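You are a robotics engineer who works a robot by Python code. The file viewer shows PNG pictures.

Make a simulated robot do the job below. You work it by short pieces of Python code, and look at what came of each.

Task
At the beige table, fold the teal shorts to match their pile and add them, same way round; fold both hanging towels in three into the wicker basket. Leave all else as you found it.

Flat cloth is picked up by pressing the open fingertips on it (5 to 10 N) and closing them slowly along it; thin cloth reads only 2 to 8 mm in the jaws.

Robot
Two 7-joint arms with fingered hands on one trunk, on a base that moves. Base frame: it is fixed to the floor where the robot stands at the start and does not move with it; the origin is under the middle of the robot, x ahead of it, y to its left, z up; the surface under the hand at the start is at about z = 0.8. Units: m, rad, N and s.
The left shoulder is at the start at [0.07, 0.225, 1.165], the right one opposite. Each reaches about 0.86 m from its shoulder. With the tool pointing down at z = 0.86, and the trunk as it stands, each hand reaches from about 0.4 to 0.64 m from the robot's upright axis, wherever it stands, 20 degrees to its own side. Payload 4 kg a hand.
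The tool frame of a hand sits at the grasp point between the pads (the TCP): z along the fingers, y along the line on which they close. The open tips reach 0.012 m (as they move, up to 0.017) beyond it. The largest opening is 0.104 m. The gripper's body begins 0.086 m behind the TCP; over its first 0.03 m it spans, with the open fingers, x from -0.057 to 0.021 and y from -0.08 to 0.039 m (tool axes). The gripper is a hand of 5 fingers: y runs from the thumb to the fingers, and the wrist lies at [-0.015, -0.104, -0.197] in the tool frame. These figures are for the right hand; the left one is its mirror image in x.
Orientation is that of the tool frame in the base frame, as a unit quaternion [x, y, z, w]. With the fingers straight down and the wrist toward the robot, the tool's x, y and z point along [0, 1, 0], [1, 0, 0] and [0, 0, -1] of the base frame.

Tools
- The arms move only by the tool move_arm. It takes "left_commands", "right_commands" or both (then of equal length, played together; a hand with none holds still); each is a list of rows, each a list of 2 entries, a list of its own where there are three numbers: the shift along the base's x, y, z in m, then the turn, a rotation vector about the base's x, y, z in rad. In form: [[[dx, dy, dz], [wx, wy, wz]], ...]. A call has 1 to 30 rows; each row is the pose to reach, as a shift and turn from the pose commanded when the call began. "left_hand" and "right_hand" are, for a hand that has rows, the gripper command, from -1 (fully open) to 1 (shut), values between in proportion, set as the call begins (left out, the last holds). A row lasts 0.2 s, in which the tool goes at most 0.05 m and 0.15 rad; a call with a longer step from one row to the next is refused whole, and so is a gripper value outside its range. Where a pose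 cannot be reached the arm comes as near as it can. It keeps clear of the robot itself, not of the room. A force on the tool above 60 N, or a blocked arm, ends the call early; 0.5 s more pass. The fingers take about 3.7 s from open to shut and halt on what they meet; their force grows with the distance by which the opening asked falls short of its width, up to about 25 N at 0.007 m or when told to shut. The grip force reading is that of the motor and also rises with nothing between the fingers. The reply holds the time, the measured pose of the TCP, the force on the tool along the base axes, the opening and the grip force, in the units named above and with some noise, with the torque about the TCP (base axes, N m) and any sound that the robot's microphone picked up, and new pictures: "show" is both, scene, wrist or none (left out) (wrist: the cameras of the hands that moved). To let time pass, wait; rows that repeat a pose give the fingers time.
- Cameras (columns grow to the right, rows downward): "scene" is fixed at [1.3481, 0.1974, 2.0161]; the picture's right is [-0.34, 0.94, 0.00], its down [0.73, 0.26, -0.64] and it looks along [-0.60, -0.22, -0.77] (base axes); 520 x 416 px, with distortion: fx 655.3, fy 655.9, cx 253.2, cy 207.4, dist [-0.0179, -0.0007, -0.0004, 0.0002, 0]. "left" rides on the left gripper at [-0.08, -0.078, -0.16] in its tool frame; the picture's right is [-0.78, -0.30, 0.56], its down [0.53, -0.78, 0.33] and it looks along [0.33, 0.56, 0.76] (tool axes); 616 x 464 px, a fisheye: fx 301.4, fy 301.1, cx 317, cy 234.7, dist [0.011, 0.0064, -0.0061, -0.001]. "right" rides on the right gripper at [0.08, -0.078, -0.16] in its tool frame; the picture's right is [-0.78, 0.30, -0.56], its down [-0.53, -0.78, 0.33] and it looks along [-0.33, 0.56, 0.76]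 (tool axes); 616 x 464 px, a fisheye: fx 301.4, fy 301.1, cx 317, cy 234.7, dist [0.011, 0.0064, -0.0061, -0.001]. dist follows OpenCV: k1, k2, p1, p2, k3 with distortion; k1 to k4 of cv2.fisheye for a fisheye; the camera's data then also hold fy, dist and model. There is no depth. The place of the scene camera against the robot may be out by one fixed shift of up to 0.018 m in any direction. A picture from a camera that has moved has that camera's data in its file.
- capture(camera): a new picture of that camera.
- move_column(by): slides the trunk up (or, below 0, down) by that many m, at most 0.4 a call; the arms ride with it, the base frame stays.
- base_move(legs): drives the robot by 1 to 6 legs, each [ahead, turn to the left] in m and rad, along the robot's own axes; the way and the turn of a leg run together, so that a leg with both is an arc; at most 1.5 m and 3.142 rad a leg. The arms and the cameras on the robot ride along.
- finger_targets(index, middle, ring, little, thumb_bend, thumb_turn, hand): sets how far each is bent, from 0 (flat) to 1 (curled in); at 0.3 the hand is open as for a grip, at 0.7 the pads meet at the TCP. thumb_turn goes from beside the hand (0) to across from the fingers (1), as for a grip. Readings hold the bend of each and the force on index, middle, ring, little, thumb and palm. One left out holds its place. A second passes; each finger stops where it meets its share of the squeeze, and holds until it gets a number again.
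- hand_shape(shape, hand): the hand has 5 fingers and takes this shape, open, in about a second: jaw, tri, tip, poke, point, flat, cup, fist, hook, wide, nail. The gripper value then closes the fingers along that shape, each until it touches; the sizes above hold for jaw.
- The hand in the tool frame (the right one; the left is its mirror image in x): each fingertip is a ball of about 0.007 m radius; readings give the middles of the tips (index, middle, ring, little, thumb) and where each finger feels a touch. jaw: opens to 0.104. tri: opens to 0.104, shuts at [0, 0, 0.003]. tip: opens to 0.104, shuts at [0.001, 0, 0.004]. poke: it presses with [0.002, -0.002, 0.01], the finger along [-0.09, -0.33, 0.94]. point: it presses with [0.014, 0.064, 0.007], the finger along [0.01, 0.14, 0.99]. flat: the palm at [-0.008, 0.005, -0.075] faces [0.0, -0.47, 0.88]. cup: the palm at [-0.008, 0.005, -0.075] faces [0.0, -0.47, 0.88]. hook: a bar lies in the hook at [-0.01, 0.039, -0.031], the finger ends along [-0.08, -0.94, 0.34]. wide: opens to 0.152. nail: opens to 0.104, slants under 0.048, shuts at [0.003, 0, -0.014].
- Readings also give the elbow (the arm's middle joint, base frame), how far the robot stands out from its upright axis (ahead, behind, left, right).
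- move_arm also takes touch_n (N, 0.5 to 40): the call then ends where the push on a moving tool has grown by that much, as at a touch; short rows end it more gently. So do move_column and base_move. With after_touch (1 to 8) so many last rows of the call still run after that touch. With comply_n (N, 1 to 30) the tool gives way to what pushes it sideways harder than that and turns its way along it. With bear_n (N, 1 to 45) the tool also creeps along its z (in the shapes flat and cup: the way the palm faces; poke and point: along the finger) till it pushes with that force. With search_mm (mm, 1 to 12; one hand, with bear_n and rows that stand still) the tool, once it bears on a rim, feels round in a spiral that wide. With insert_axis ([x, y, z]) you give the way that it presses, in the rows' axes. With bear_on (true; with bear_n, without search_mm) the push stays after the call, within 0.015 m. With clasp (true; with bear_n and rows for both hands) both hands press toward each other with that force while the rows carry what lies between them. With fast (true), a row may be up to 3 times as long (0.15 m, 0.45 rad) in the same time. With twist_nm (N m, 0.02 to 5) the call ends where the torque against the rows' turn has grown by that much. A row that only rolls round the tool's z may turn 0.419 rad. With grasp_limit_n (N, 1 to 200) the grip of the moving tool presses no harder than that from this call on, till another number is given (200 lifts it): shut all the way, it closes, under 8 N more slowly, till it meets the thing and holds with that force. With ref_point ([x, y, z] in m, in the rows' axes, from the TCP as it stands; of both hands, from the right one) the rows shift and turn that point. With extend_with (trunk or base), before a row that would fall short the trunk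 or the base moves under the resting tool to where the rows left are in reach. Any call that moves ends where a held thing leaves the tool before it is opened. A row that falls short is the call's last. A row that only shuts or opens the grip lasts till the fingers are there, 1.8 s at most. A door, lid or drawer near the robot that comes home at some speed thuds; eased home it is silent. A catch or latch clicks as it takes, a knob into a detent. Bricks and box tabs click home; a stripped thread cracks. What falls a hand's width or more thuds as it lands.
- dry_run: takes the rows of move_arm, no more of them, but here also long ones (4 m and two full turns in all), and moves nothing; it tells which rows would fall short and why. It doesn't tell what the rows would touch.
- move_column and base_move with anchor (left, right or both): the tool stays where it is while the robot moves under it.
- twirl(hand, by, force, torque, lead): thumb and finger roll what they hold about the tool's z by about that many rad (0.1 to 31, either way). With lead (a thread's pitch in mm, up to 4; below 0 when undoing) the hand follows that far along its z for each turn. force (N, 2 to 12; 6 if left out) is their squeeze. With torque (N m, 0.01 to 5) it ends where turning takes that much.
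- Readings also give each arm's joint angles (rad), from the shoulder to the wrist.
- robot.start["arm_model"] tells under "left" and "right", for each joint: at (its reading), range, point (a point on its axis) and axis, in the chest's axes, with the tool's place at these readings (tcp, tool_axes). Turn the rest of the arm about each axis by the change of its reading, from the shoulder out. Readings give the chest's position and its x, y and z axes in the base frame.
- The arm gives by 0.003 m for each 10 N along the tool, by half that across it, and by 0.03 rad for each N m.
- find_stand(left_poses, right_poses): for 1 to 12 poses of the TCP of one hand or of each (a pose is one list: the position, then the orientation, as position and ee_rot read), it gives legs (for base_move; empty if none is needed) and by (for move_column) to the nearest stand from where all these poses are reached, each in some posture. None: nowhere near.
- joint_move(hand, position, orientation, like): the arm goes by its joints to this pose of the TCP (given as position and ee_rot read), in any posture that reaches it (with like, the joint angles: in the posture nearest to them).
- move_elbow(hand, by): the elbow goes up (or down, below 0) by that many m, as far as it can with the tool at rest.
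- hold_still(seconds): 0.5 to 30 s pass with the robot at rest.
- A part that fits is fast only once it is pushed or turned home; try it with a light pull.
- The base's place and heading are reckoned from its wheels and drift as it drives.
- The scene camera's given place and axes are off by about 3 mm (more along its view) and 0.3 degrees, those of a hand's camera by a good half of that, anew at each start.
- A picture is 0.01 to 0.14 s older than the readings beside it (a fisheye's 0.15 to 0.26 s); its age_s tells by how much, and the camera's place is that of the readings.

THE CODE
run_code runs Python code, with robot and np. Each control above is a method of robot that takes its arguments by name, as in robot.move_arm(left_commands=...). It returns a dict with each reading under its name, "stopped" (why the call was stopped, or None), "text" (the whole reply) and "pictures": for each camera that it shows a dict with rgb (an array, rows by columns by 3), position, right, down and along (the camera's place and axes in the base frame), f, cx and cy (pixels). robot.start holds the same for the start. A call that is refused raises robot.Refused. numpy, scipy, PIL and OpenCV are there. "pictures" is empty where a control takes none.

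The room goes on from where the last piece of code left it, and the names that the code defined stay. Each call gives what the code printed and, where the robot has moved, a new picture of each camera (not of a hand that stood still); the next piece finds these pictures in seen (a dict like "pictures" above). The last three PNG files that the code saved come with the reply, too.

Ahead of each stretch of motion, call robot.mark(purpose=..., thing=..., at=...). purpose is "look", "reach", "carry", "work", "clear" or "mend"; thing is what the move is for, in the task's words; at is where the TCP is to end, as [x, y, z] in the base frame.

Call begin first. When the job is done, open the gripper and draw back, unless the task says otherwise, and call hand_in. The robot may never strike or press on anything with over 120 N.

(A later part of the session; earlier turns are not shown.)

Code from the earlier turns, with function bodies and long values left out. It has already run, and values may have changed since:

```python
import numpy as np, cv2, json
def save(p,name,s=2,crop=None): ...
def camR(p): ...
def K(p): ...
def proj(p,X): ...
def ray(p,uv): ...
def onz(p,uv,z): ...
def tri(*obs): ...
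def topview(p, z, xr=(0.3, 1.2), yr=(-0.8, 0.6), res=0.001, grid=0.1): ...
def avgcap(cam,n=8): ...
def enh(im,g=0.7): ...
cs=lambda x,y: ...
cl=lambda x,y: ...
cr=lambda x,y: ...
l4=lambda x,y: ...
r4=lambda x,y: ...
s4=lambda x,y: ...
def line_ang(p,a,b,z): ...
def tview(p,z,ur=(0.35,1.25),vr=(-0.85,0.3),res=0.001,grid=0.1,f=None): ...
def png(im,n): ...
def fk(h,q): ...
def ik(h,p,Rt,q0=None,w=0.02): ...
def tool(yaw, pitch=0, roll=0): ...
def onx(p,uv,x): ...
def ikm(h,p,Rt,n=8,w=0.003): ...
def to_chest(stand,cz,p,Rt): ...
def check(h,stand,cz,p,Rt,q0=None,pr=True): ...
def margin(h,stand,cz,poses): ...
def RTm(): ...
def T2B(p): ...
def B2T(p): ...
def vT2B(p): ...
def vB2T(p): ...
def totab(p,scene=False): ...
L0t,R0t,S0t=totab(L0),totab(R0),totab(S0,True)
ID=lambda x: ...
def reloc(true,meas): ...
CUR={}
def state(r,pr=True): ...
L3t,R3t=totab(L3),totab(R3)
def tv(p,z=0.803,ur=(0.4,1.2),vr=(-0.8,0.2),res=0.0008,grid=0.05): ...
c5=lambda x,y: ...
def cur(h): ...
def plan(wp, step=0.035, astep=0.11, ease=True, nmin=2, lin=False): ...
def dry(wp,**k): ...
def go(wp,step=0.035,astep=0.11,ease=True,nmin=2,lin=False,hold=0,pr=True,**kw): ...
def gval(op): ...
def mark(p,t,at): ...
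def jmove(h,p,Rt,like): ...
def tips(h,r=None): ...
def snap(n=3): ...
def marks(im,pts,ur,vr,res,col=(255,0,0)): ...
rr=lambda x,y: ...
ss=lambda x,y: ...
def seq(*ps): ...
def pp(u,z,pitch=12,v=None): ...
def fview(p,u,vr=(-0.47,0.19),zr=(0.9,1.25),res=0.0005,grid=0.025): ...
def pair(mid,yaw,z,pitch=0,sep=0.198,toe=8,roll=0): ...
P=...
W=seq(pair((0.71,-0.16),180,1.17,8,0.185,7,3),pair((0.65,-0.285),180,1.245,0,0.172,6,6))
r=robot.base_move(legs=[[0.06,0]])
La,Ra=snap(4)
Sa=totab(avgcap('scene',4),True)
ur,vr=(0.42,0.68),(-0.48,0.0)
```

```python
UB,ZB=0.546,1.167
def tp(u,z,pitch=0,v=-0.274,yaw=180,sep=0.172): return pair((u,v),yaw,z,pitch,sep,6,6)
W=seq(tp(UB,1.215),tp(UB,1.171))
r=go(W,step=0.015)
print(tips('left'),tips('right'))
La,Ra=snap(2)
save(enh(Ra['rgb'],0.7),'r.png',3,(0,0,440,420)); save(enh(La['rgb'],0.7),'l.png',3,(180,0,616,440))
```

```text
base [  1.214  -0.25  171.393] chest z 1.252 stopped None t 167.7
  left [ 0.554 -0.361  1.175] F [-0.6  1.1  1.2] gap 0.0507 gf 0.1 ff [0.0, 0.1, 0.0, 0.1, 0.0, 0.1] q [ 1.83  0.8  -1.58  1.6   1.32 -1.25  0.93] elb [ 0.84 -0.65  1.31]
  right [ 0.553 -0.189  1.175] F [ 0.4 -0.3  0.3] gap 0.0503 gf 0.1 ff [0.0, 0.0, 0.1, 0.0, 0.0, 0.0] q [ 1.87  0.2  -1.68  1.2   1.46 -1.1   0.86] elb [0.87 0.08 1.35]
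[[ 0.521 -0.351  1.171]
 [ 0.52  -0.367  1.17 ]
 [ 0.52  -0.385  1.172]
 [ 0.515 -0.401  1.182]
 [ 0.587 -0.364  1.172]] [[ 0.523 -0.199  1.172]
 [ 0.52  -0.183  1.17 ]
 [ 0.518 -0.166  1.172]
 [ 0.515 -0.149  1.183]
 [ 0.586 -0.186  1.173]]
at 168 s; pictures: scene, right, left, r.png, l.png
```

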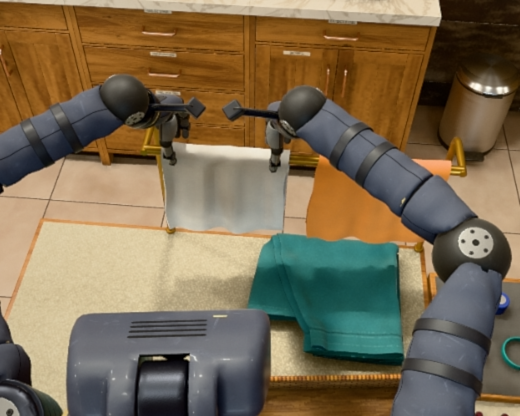

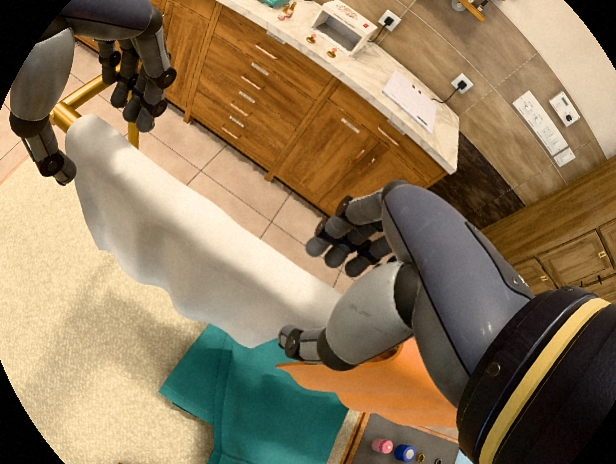

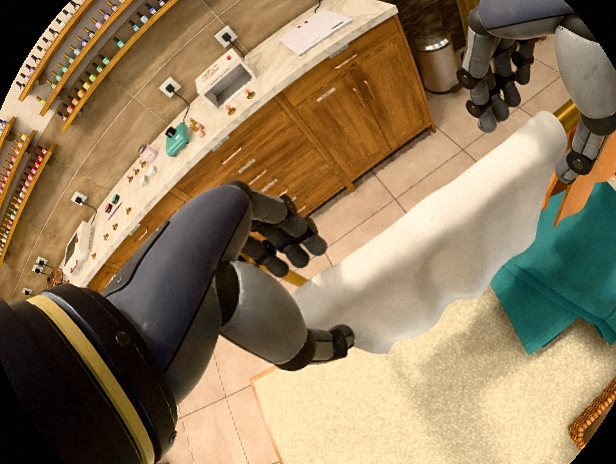

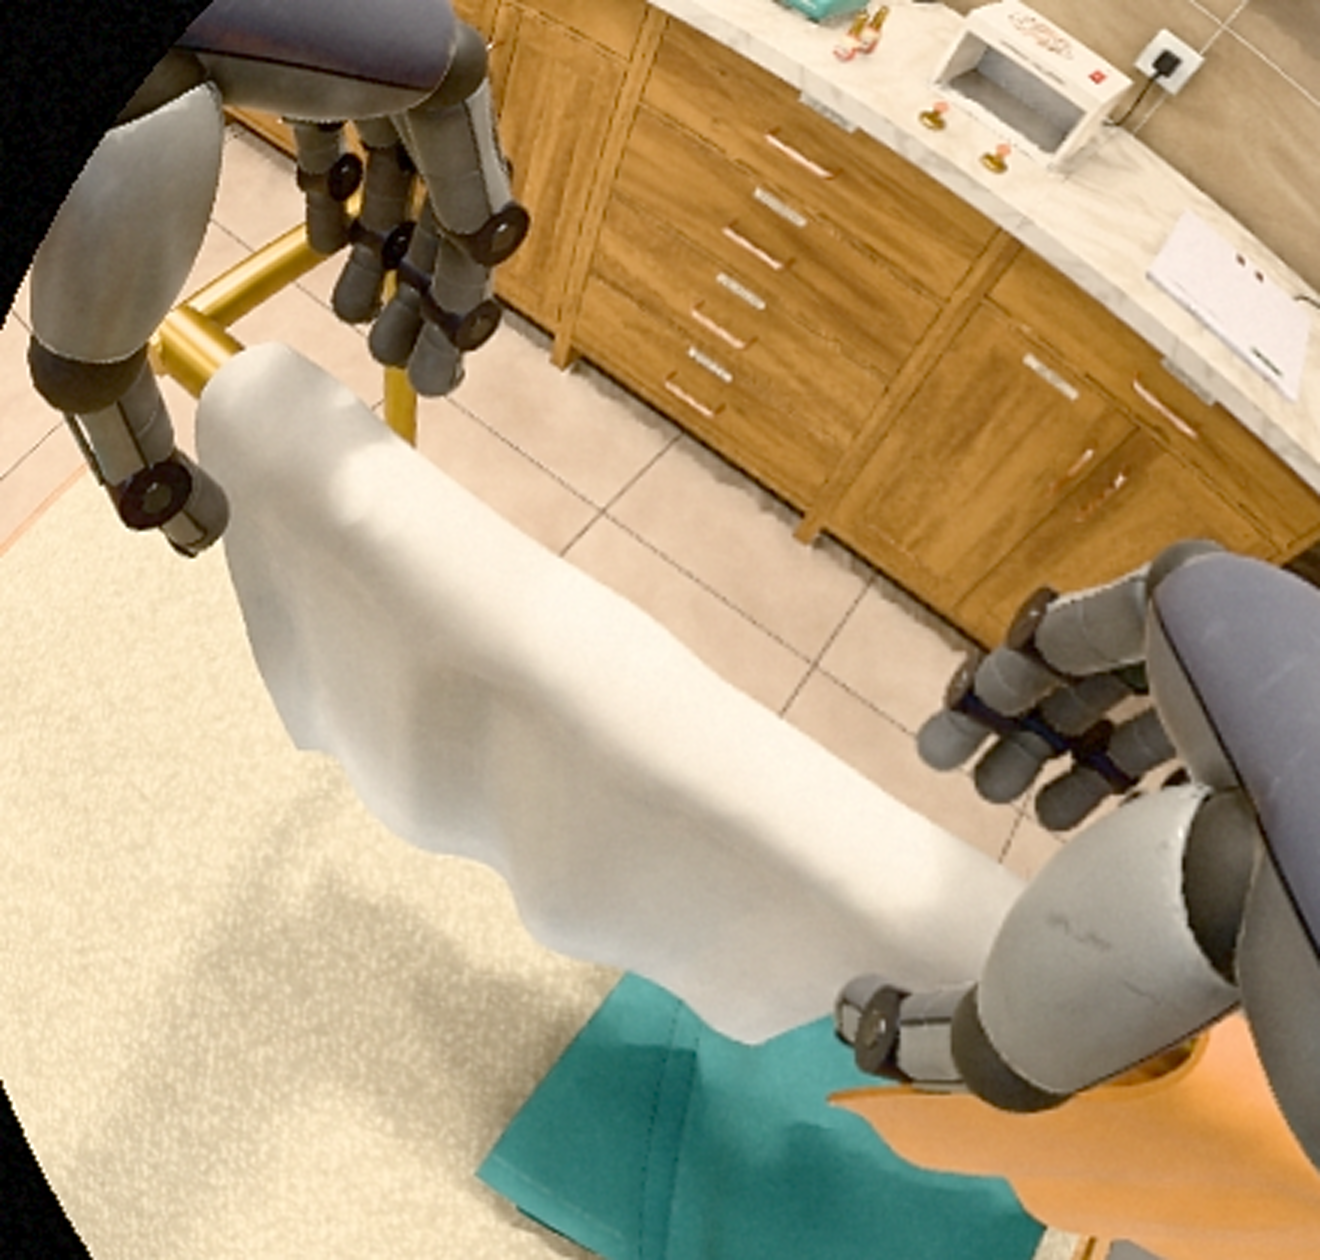

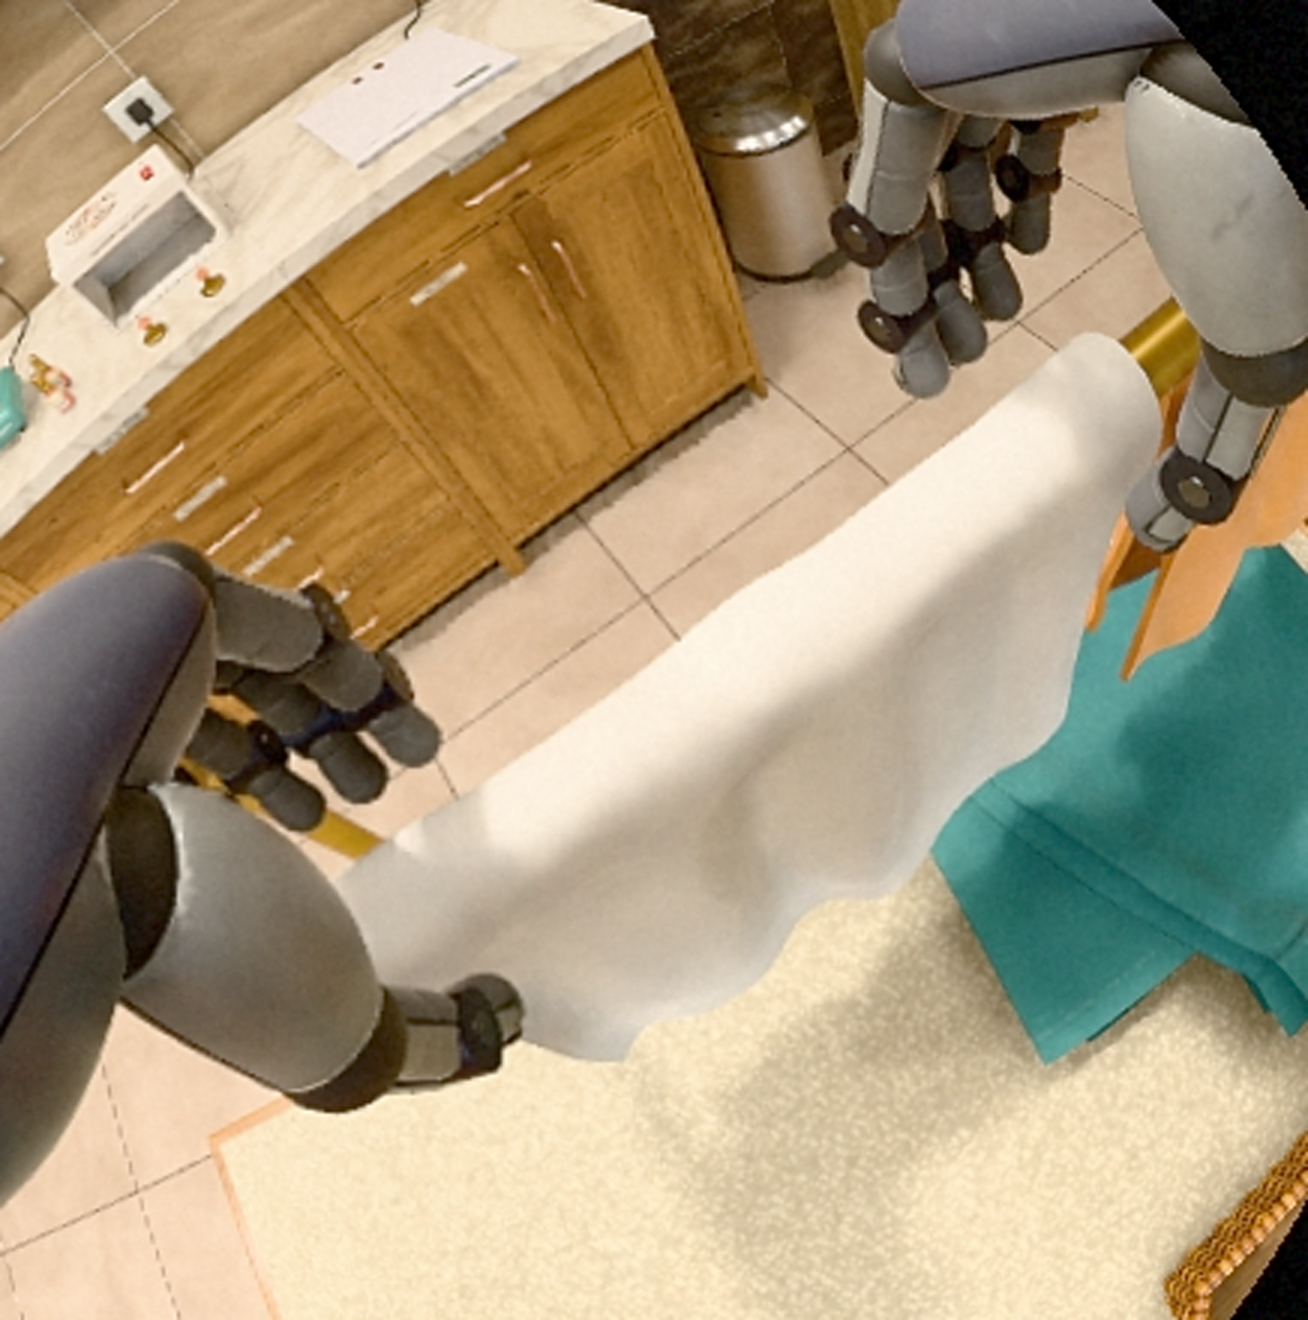

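```python
La,Ra=snap(4)
ur,vr=(0.48,0.62),(-0.46,-0.08)
T=np.r_[tips('left'),tips('right')]
png(np.vstack([marks(tv(Ra,1.167,ur,vr,0.0003,0.01),T,ur,vr,0.0003),marks(tv(La,1.167,ur,vr,0.0003,0.01),T,ur,vr,0.0003)]),'a.png')
print(La['position'],Ra['position'])
rd=robot.capture(camera='left'); print([k for k in rd.keys()])
```

```text
[ 0.637 -0.307  1.341] [ 0.639 -0.243  1.343]
['stopped', 'text', 'taken', 'pictures']
at 168 s; pictures: a.png
```

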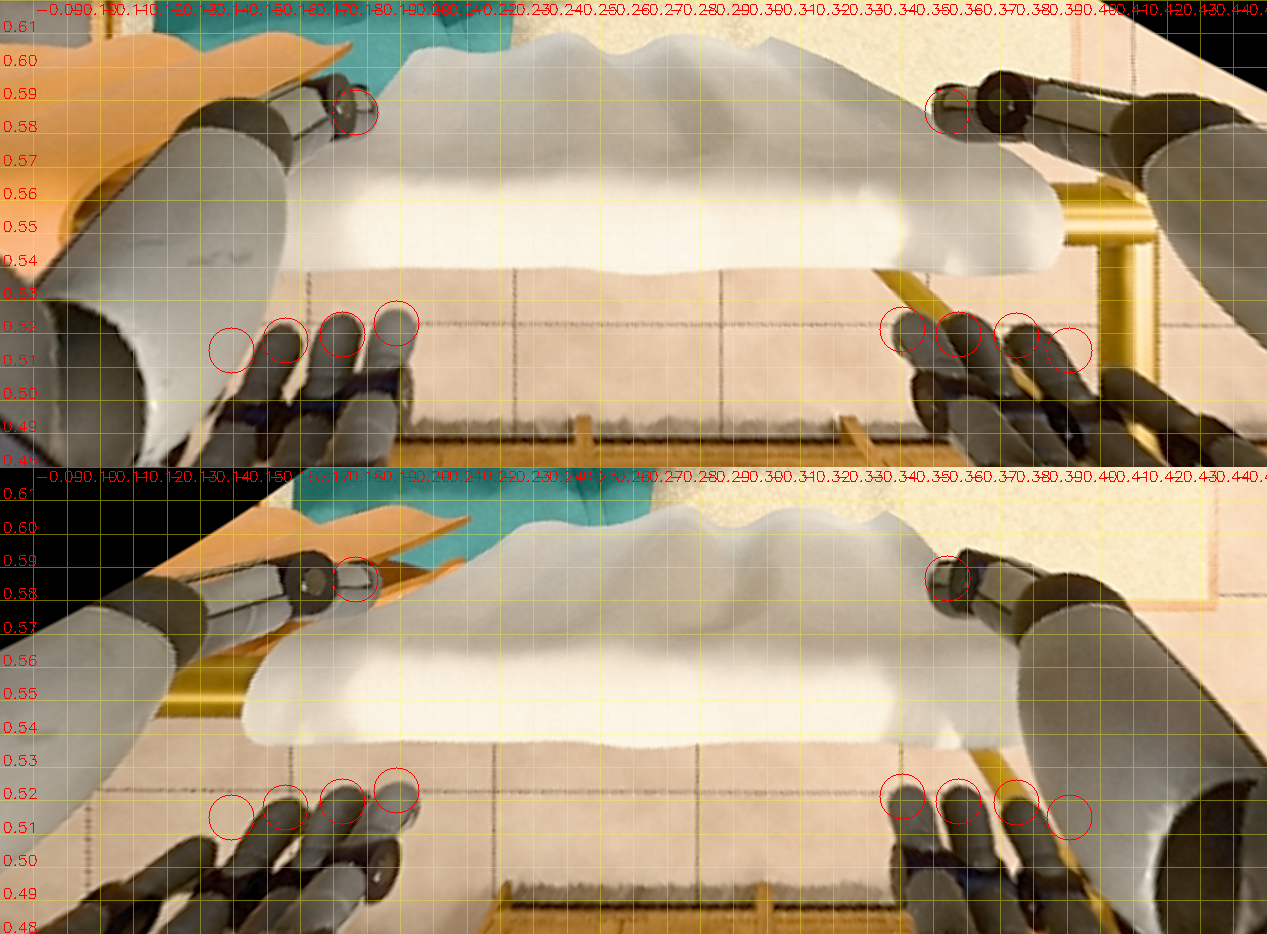

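```python
UB,ZB=0.554,1.167
W=seq(tp(UB,1.171,v=-0.275))
r=go(W,nmin=2,hold=8,left_hand=1,right_hand=1,grasp_limit_n=8)
print(tips('left'),tips('right'))
La,Ra=snap(2)
save(enh(Ra['rgb'],0.9),'r.png',3,(0,0,440,420)); save(enh(La['rgb'],0.9),'l.png',3,(180,0,616,440))
```

```text
base [  1.214  -0.25  171.393] chest z 1.252 stopped None t 170.2
  left [ 0.553 -0.361  1.175] F [-1.6  0.6  6. ] gap 0.0119 gf 7.6 ff [0.0, 0.0, 0.0, 0.1, 0.0, 0.1] q [ 1.83  0.8  -1.58  1.61  1.31 -1.25  0.94] elb [ 0.84 -0.65  1.31]
  right [ 0.552 -0.188  1.173] F [-7.4 -0.4  3.4] gap 0.0126 gf 7.7 ff [0.1, 0.0, 0.0, 0.0, 0.0, 0.1] q [ 1.87  0.2  -1.68  1.21  1.45 -1.09  0.86] elb [0.87 0.08 1.34]
[[ 0.539 -0.354  1.172]
 [ 0.538 -0.371  1.17 ]
 [ 0.539 -0.387  1.171]
 [ 0.54  -0.405  1.182]
 [ 0.567 -0.361  1.172]] [[ 0.536 -0.196  1.169]
 [ 0.535 -0.179  1.168]
 [ 0.535 -0.162  1.168]
 [ 0.539 -0.146  1.181]
 [ 0.568 -0.188  1.171]]
at 171 s; pictures: scene, right, left, r.png, l.png
```

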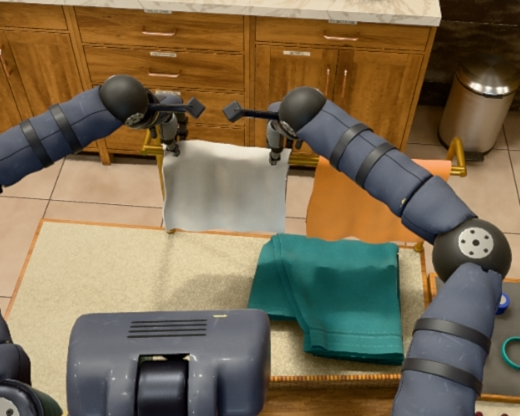

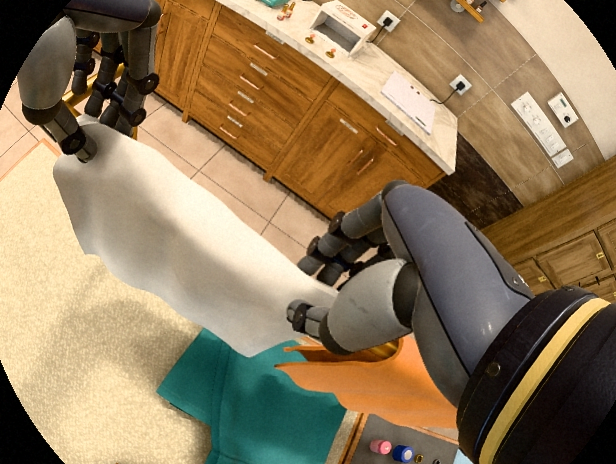

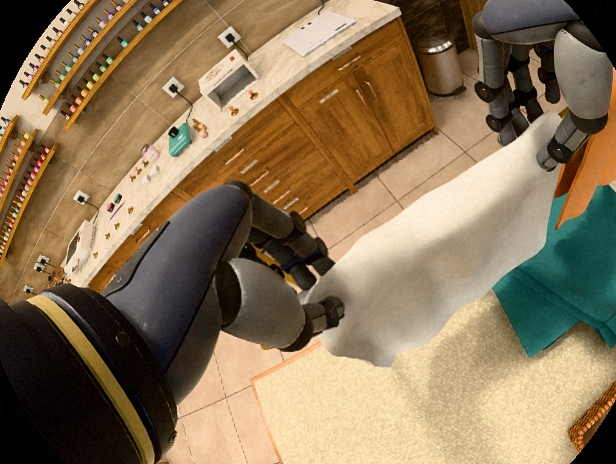

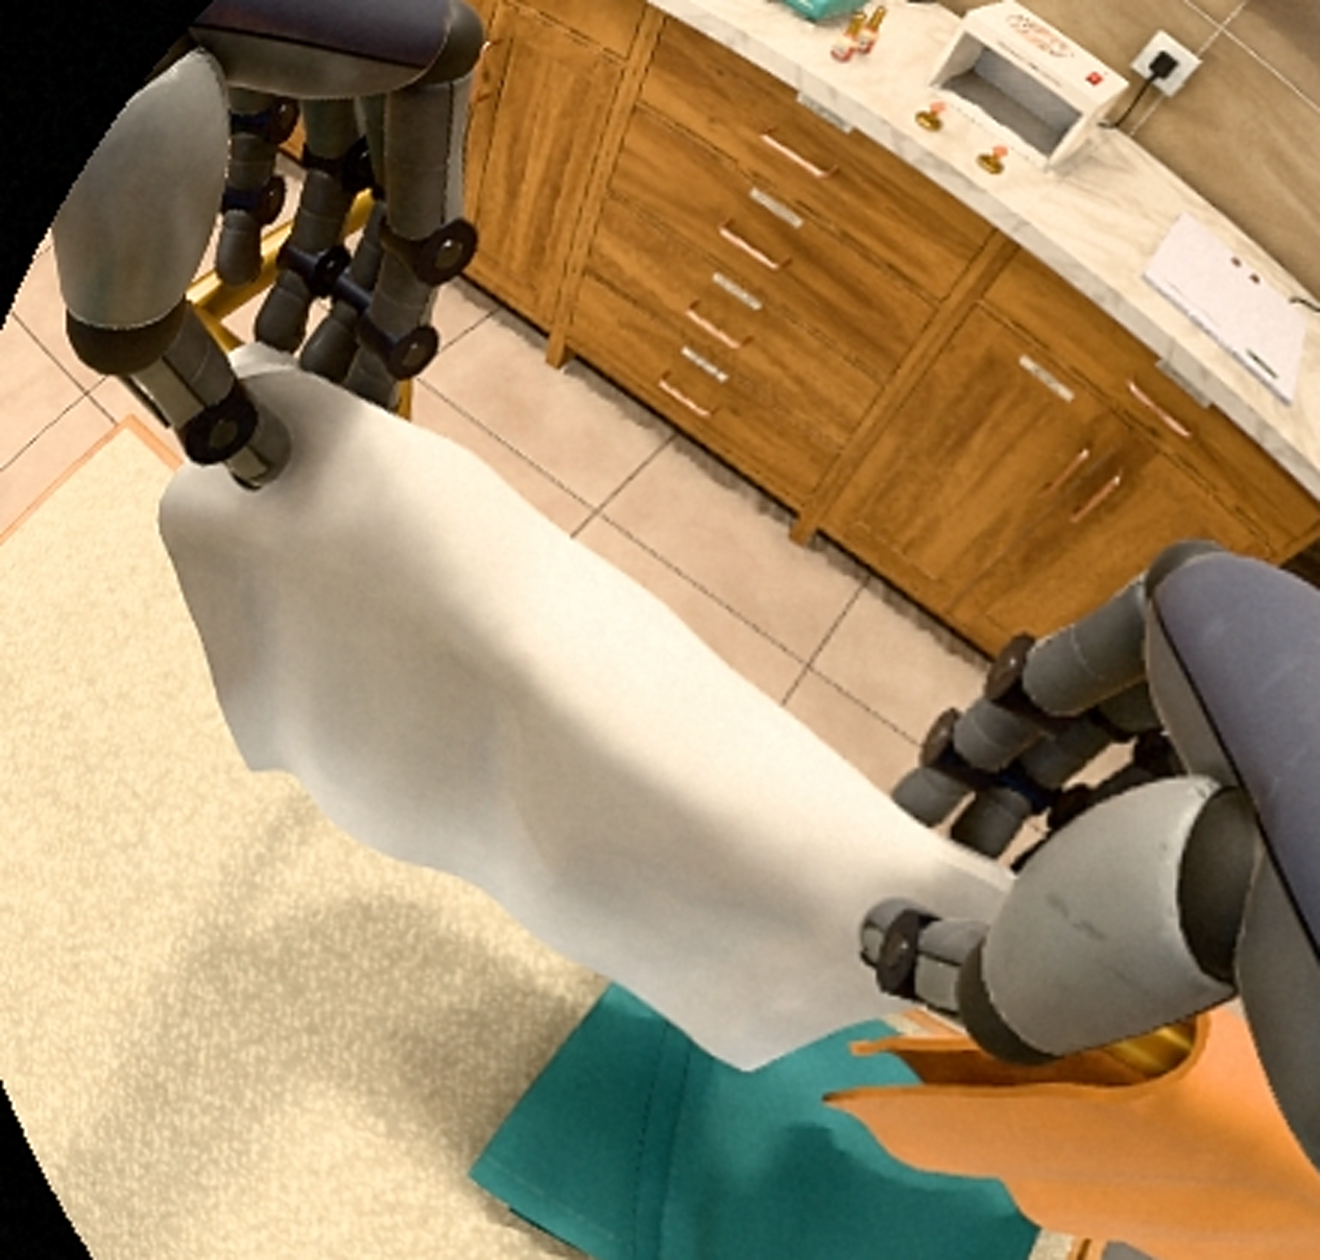

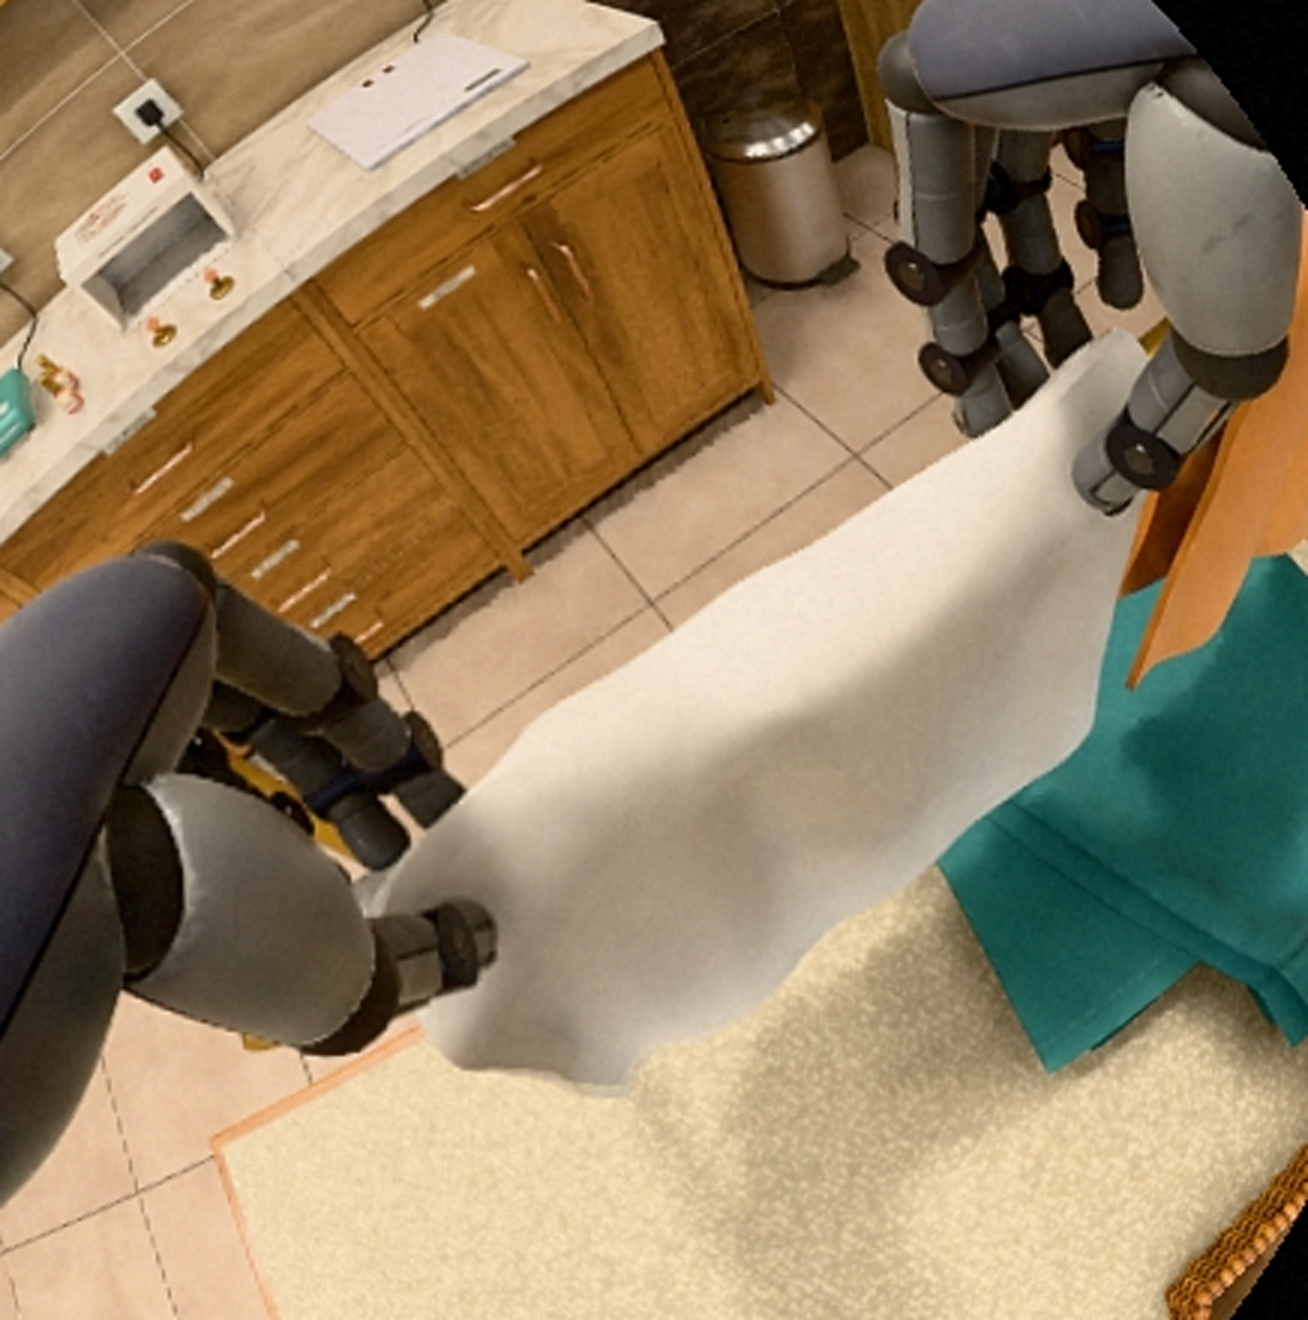

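```python
mark('work','white towel',[0.603,-0.19,1.15])
rows=[[[0,0,0.0013*(i+1)],[0,0,0]] for i in range(13)]
r=robot.move_arm(left_commands=rows,right_commands=rows,left_hand=1,right_hand=1,grasp_limit_n=15); state(r)
print(tips('left'),tips('right'))
La,Ra=snap(2)
save(enh(Ra['rgb'],0.9),'r.png',3,(0,0,440,420)); save(enh(La['rgb'],0.9),'l.png',3,(180,0,616,440))
```

```text
base [  1.214  -0.25  171.393] chest z 1.250 stopped None t 173.8
  left [ 0.553 -0.361  1.188] F [-1.5  0.9 -1.1] gap 0.0065 gf 15.2 ff [0.1, 0.1, 0.1, 0.1, 0.1, 0.0] q [ 1.87  0.79 -1.59  1.59  1.34 -1.26  0.93] elb [ 0.85 -0.64  1.32]
  right [ 0.554 -0.188  1.188] F [-0.  -1.  -0.1] gap 0.0071 gf 15.1 ff [0.1, 0.0, 0.0, 0.0, 0.1, 0.0] q [ 1.88  0.19 -1.66  1.18  1.48 -1.13  0.84] elb [0.87 0.07 1.35]
[[ 0.542 -0.354  1.185]
 [ 0.539 -0.37   1.183]
 [ 0.545 -0.388  1.186]
 [ 0.541 -0.405  1.196]
 [ 0.56  -0.359  1.186]] [[ 0.546 -0.196  1.185]
 [ 0.542 -0.179  1.182]
 [ 0.544 -0.162  1.185]
 [ 0.542 -0.146  1.196]
 [ 0.561 -0.189  1.186]]
at 174 s; pictures: scene, right, left, r.png, l.png
```

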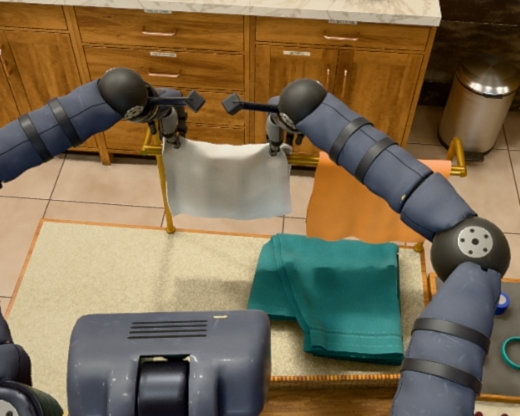

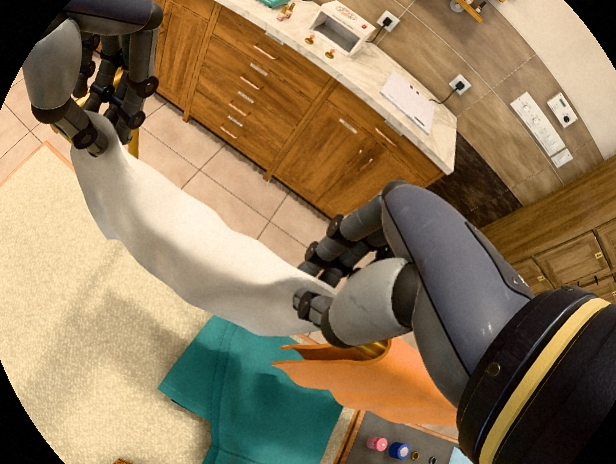

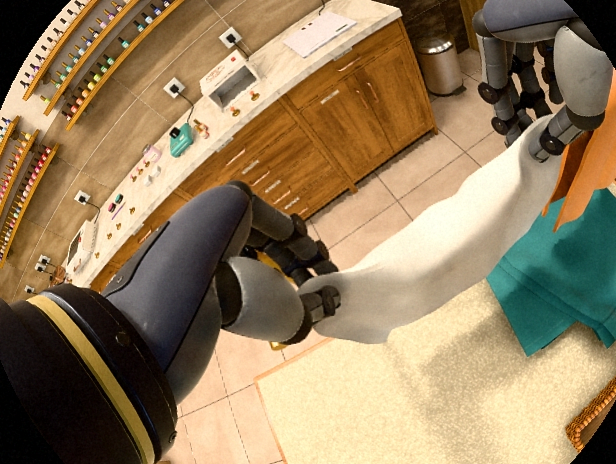

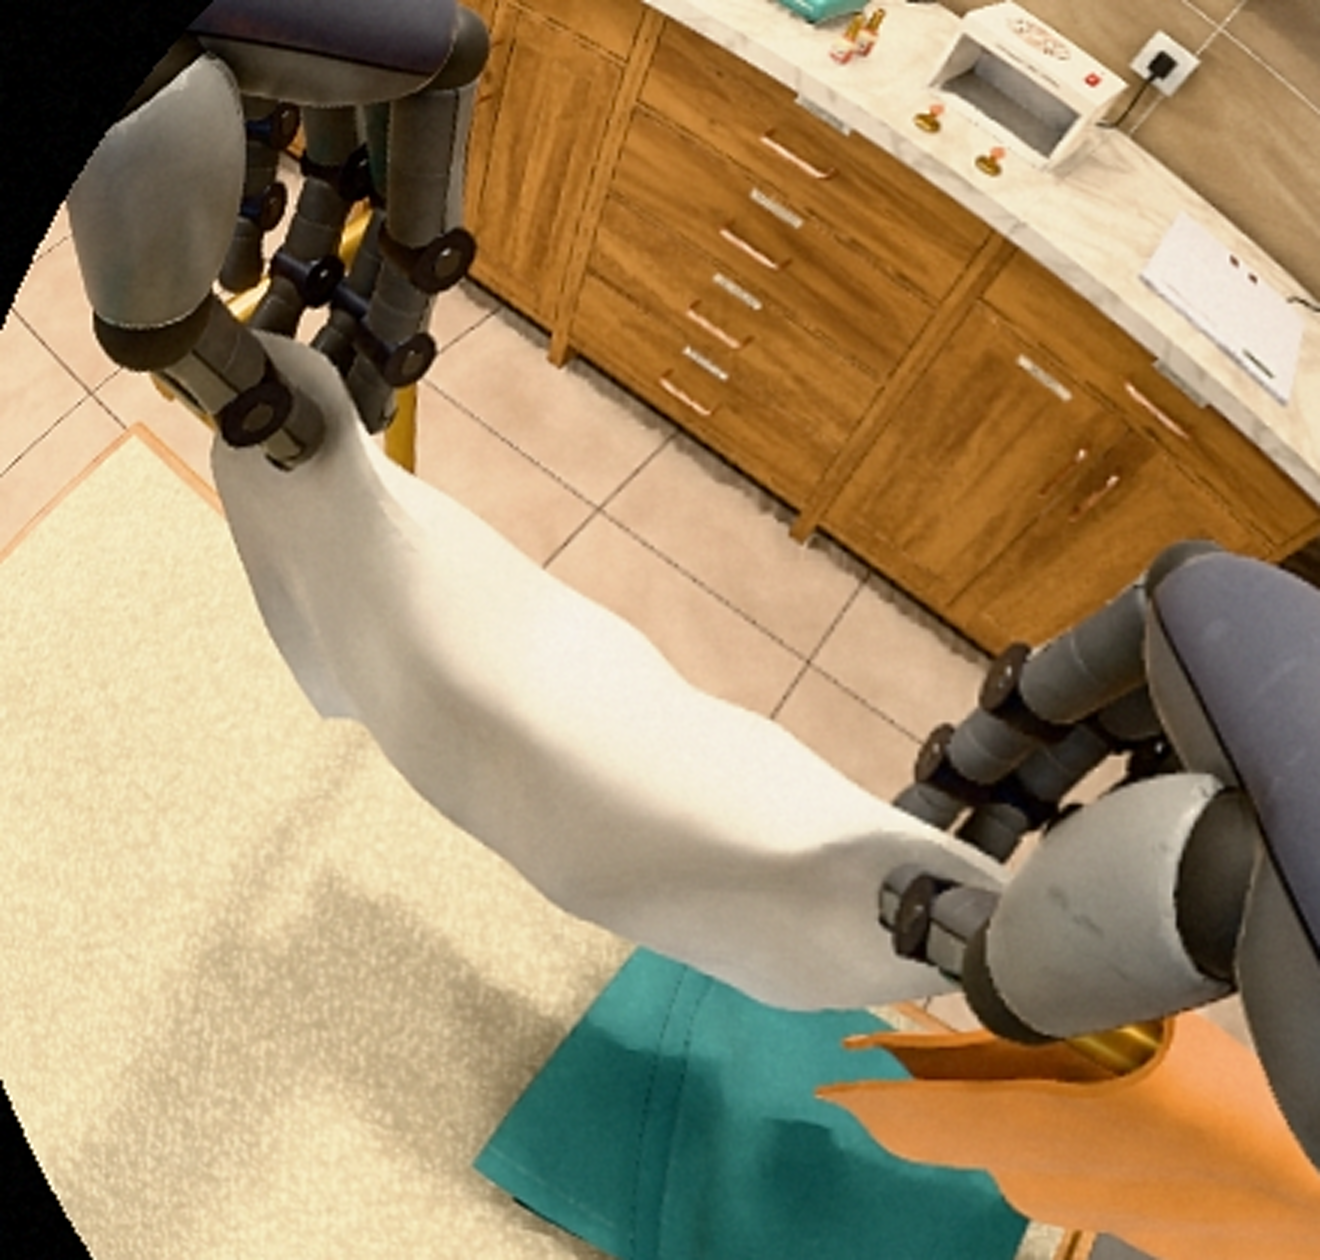

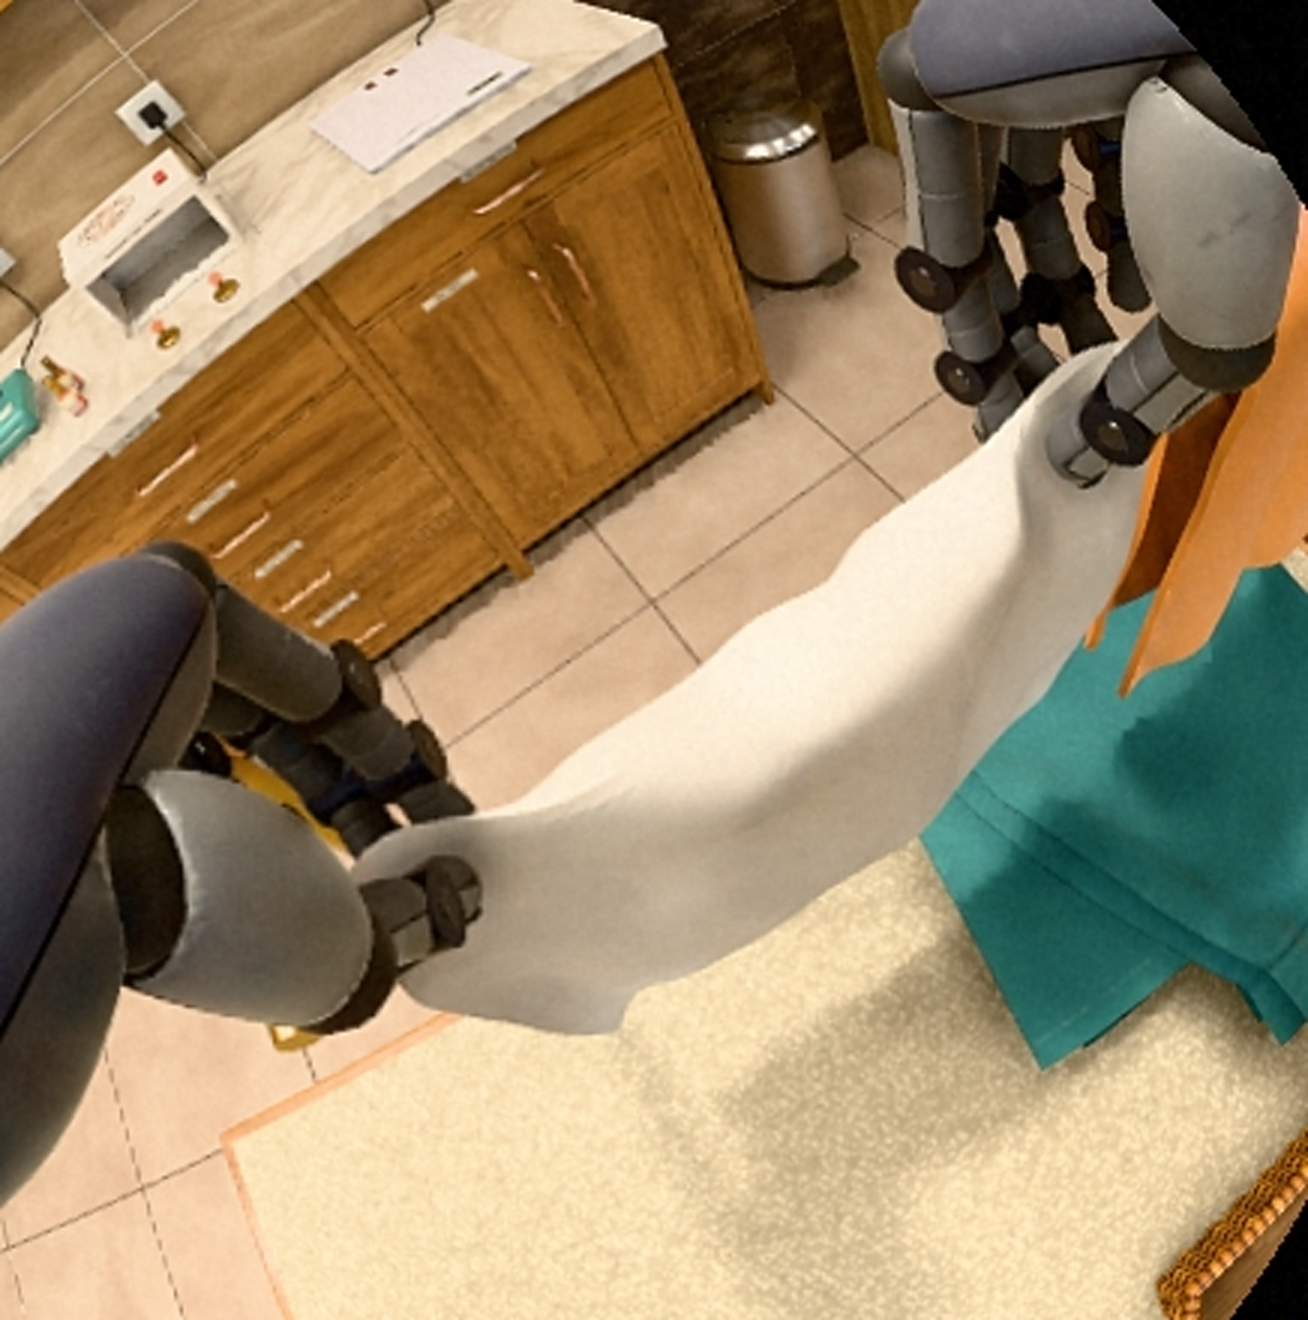

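```python
v0=-0.275
W=seq(tp(UB+0.008,1.198,5,v0),tp(UB+0.036,1.19,22,v0),tp(UB+0.051,1.158,40,v0))
dry(W,step=0.008,astep=0.07)
r=go(W,step=0.008,astep=0.07,grasp_limit_n=200)
La,Ra=snap(2); Sa=totab(avgcap('scene',2),True)
save(enh(Sa['rgb']),'s.png',5,(110,90,340,290))
```

```text
12 rows: every row is in reach
base [  1.214  -0.25  171.393] chest z 1.250 stopped None t 177.3
  left [ 0.605 -0.361  1.158] F [-2.1 -1.2  2.1] gap 0.0003 gf 24.7 ff [0.0, 0.0, 0.0, 0.0, 0.0, 0.1] q [ 1.64  1.08 -1.68  2.27  0.21 -1.14  1.61] elb [ 0.9  -0.71  1.26]
  right [ 0.606 -0.189  1.158] F [-1.4  1.2  0.5] gap 0.0024 gf 24.9 ff [0.1, 0.0, 0.0, 0.0, 0.0, 0.1] q [ 1.76  0.47 -1.81  1.96  0.25 -1.1   1.78] elb [0.9  0.16 1.3 ]
at 178 s; pictures: scene, right, left, s.png
```

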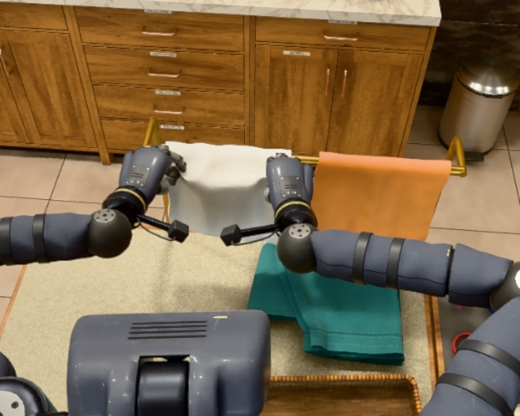

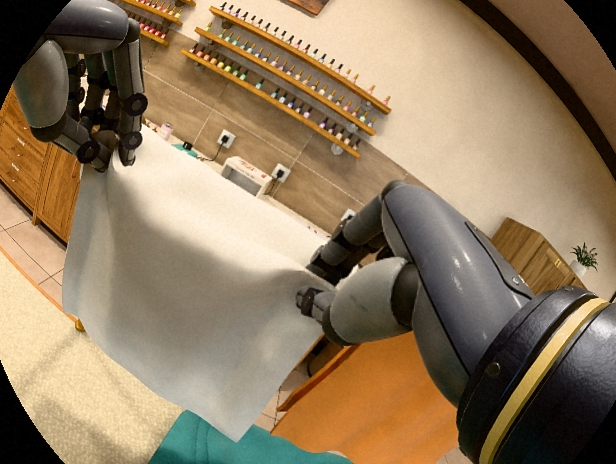

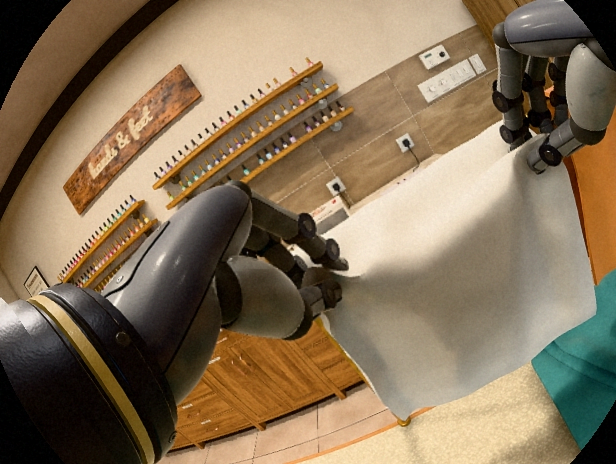

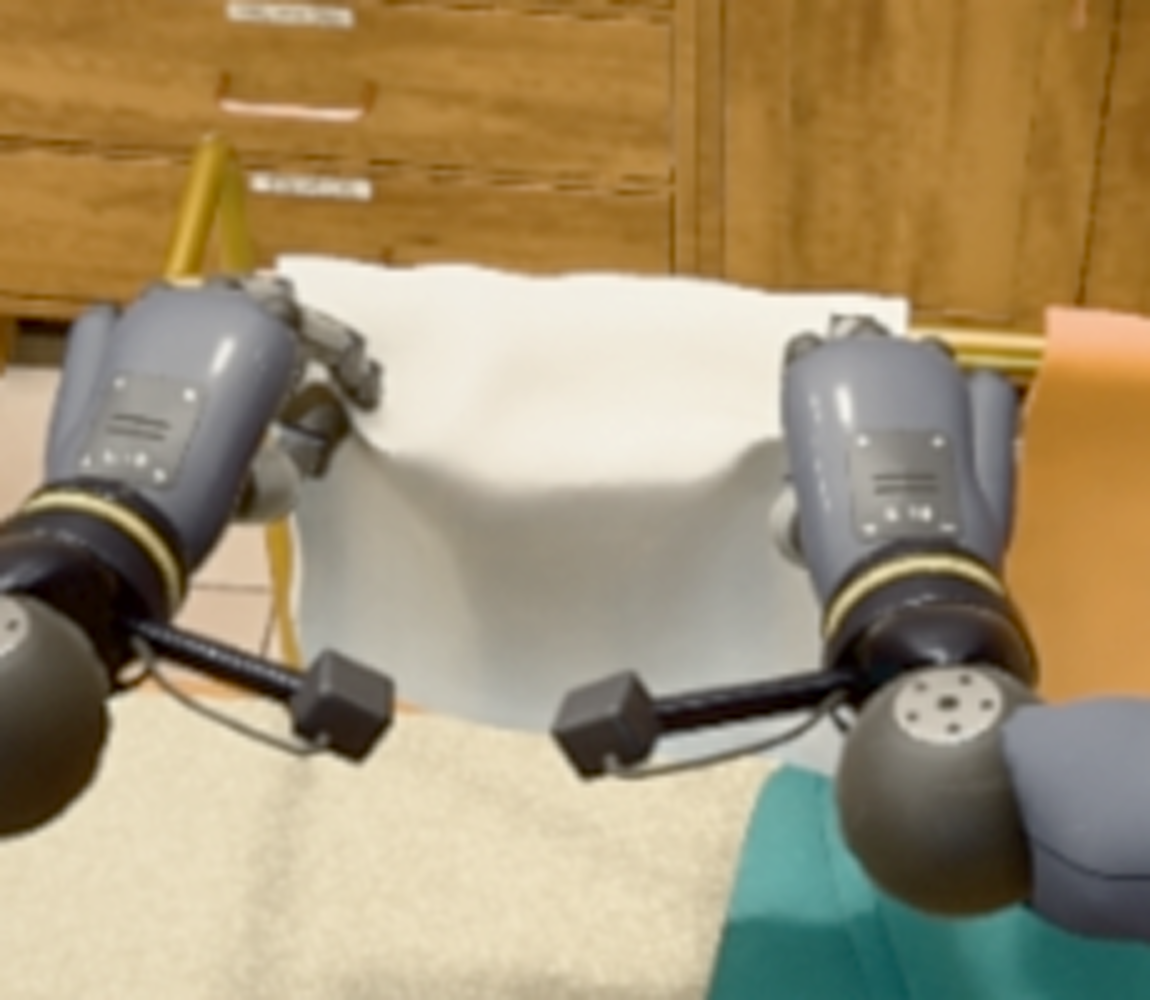

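```python
mark('reach','white towel',[0.554,-0.19,1.171])
W=seq(tp(UB+0.058,1.156,38,v0))
r=go(W,nmin=6,left_hand=gval(0.05),right_hand=gval(0.05),pr=False)
W=seq(tp(UB+0.085,1.18,28,v0),tp(UB+0.075,1.225,12,v0))
r=go(W,step=0.015)
La,Ra=snap(3); Sa=totab(avgcap('scene',3),True)
png(np.vstack([fview(Sa,0.57,(-0.47,-0.05),(0.83,1.22)),]),'s.png')
png(np.hstack([fview(La,0.57,(-0.45,-0.1),(0.83,1.22)),fview(Ra,0.57,(-0.45,-0.1),(0.83,1.22))]),'a.png')
```

```text
base [  1.214  -0.25  171.393] chest z 1.251 stopped None t 181.3
  left [ 0.629 -0.361  1.224] F [-1.4  0.7 -1.4] gap 0.05 gf 0.1 ff [0.0, 0.1, 0.1, 0.0, 0.0, 0.0] q [ 1.95  0.97 -1.55  2.02  1.18 -1.31  1.18] elb [ 0.88 -0.69  1.33]
  right [ 0.628 -0.189  1.226] F [0.4 1.1 0. ] gap 0.0496 gf 0.1 ff [0.0, 0.0, 0.0, 0.0, 0.1, 0.0] q [ 2.02  0.4  -1.7   1.71  1.24 -1.09  1.24] elb [0.91 0.13 1.39]
at 181 s; pictures: scene, right, left, s.png, a.png
```

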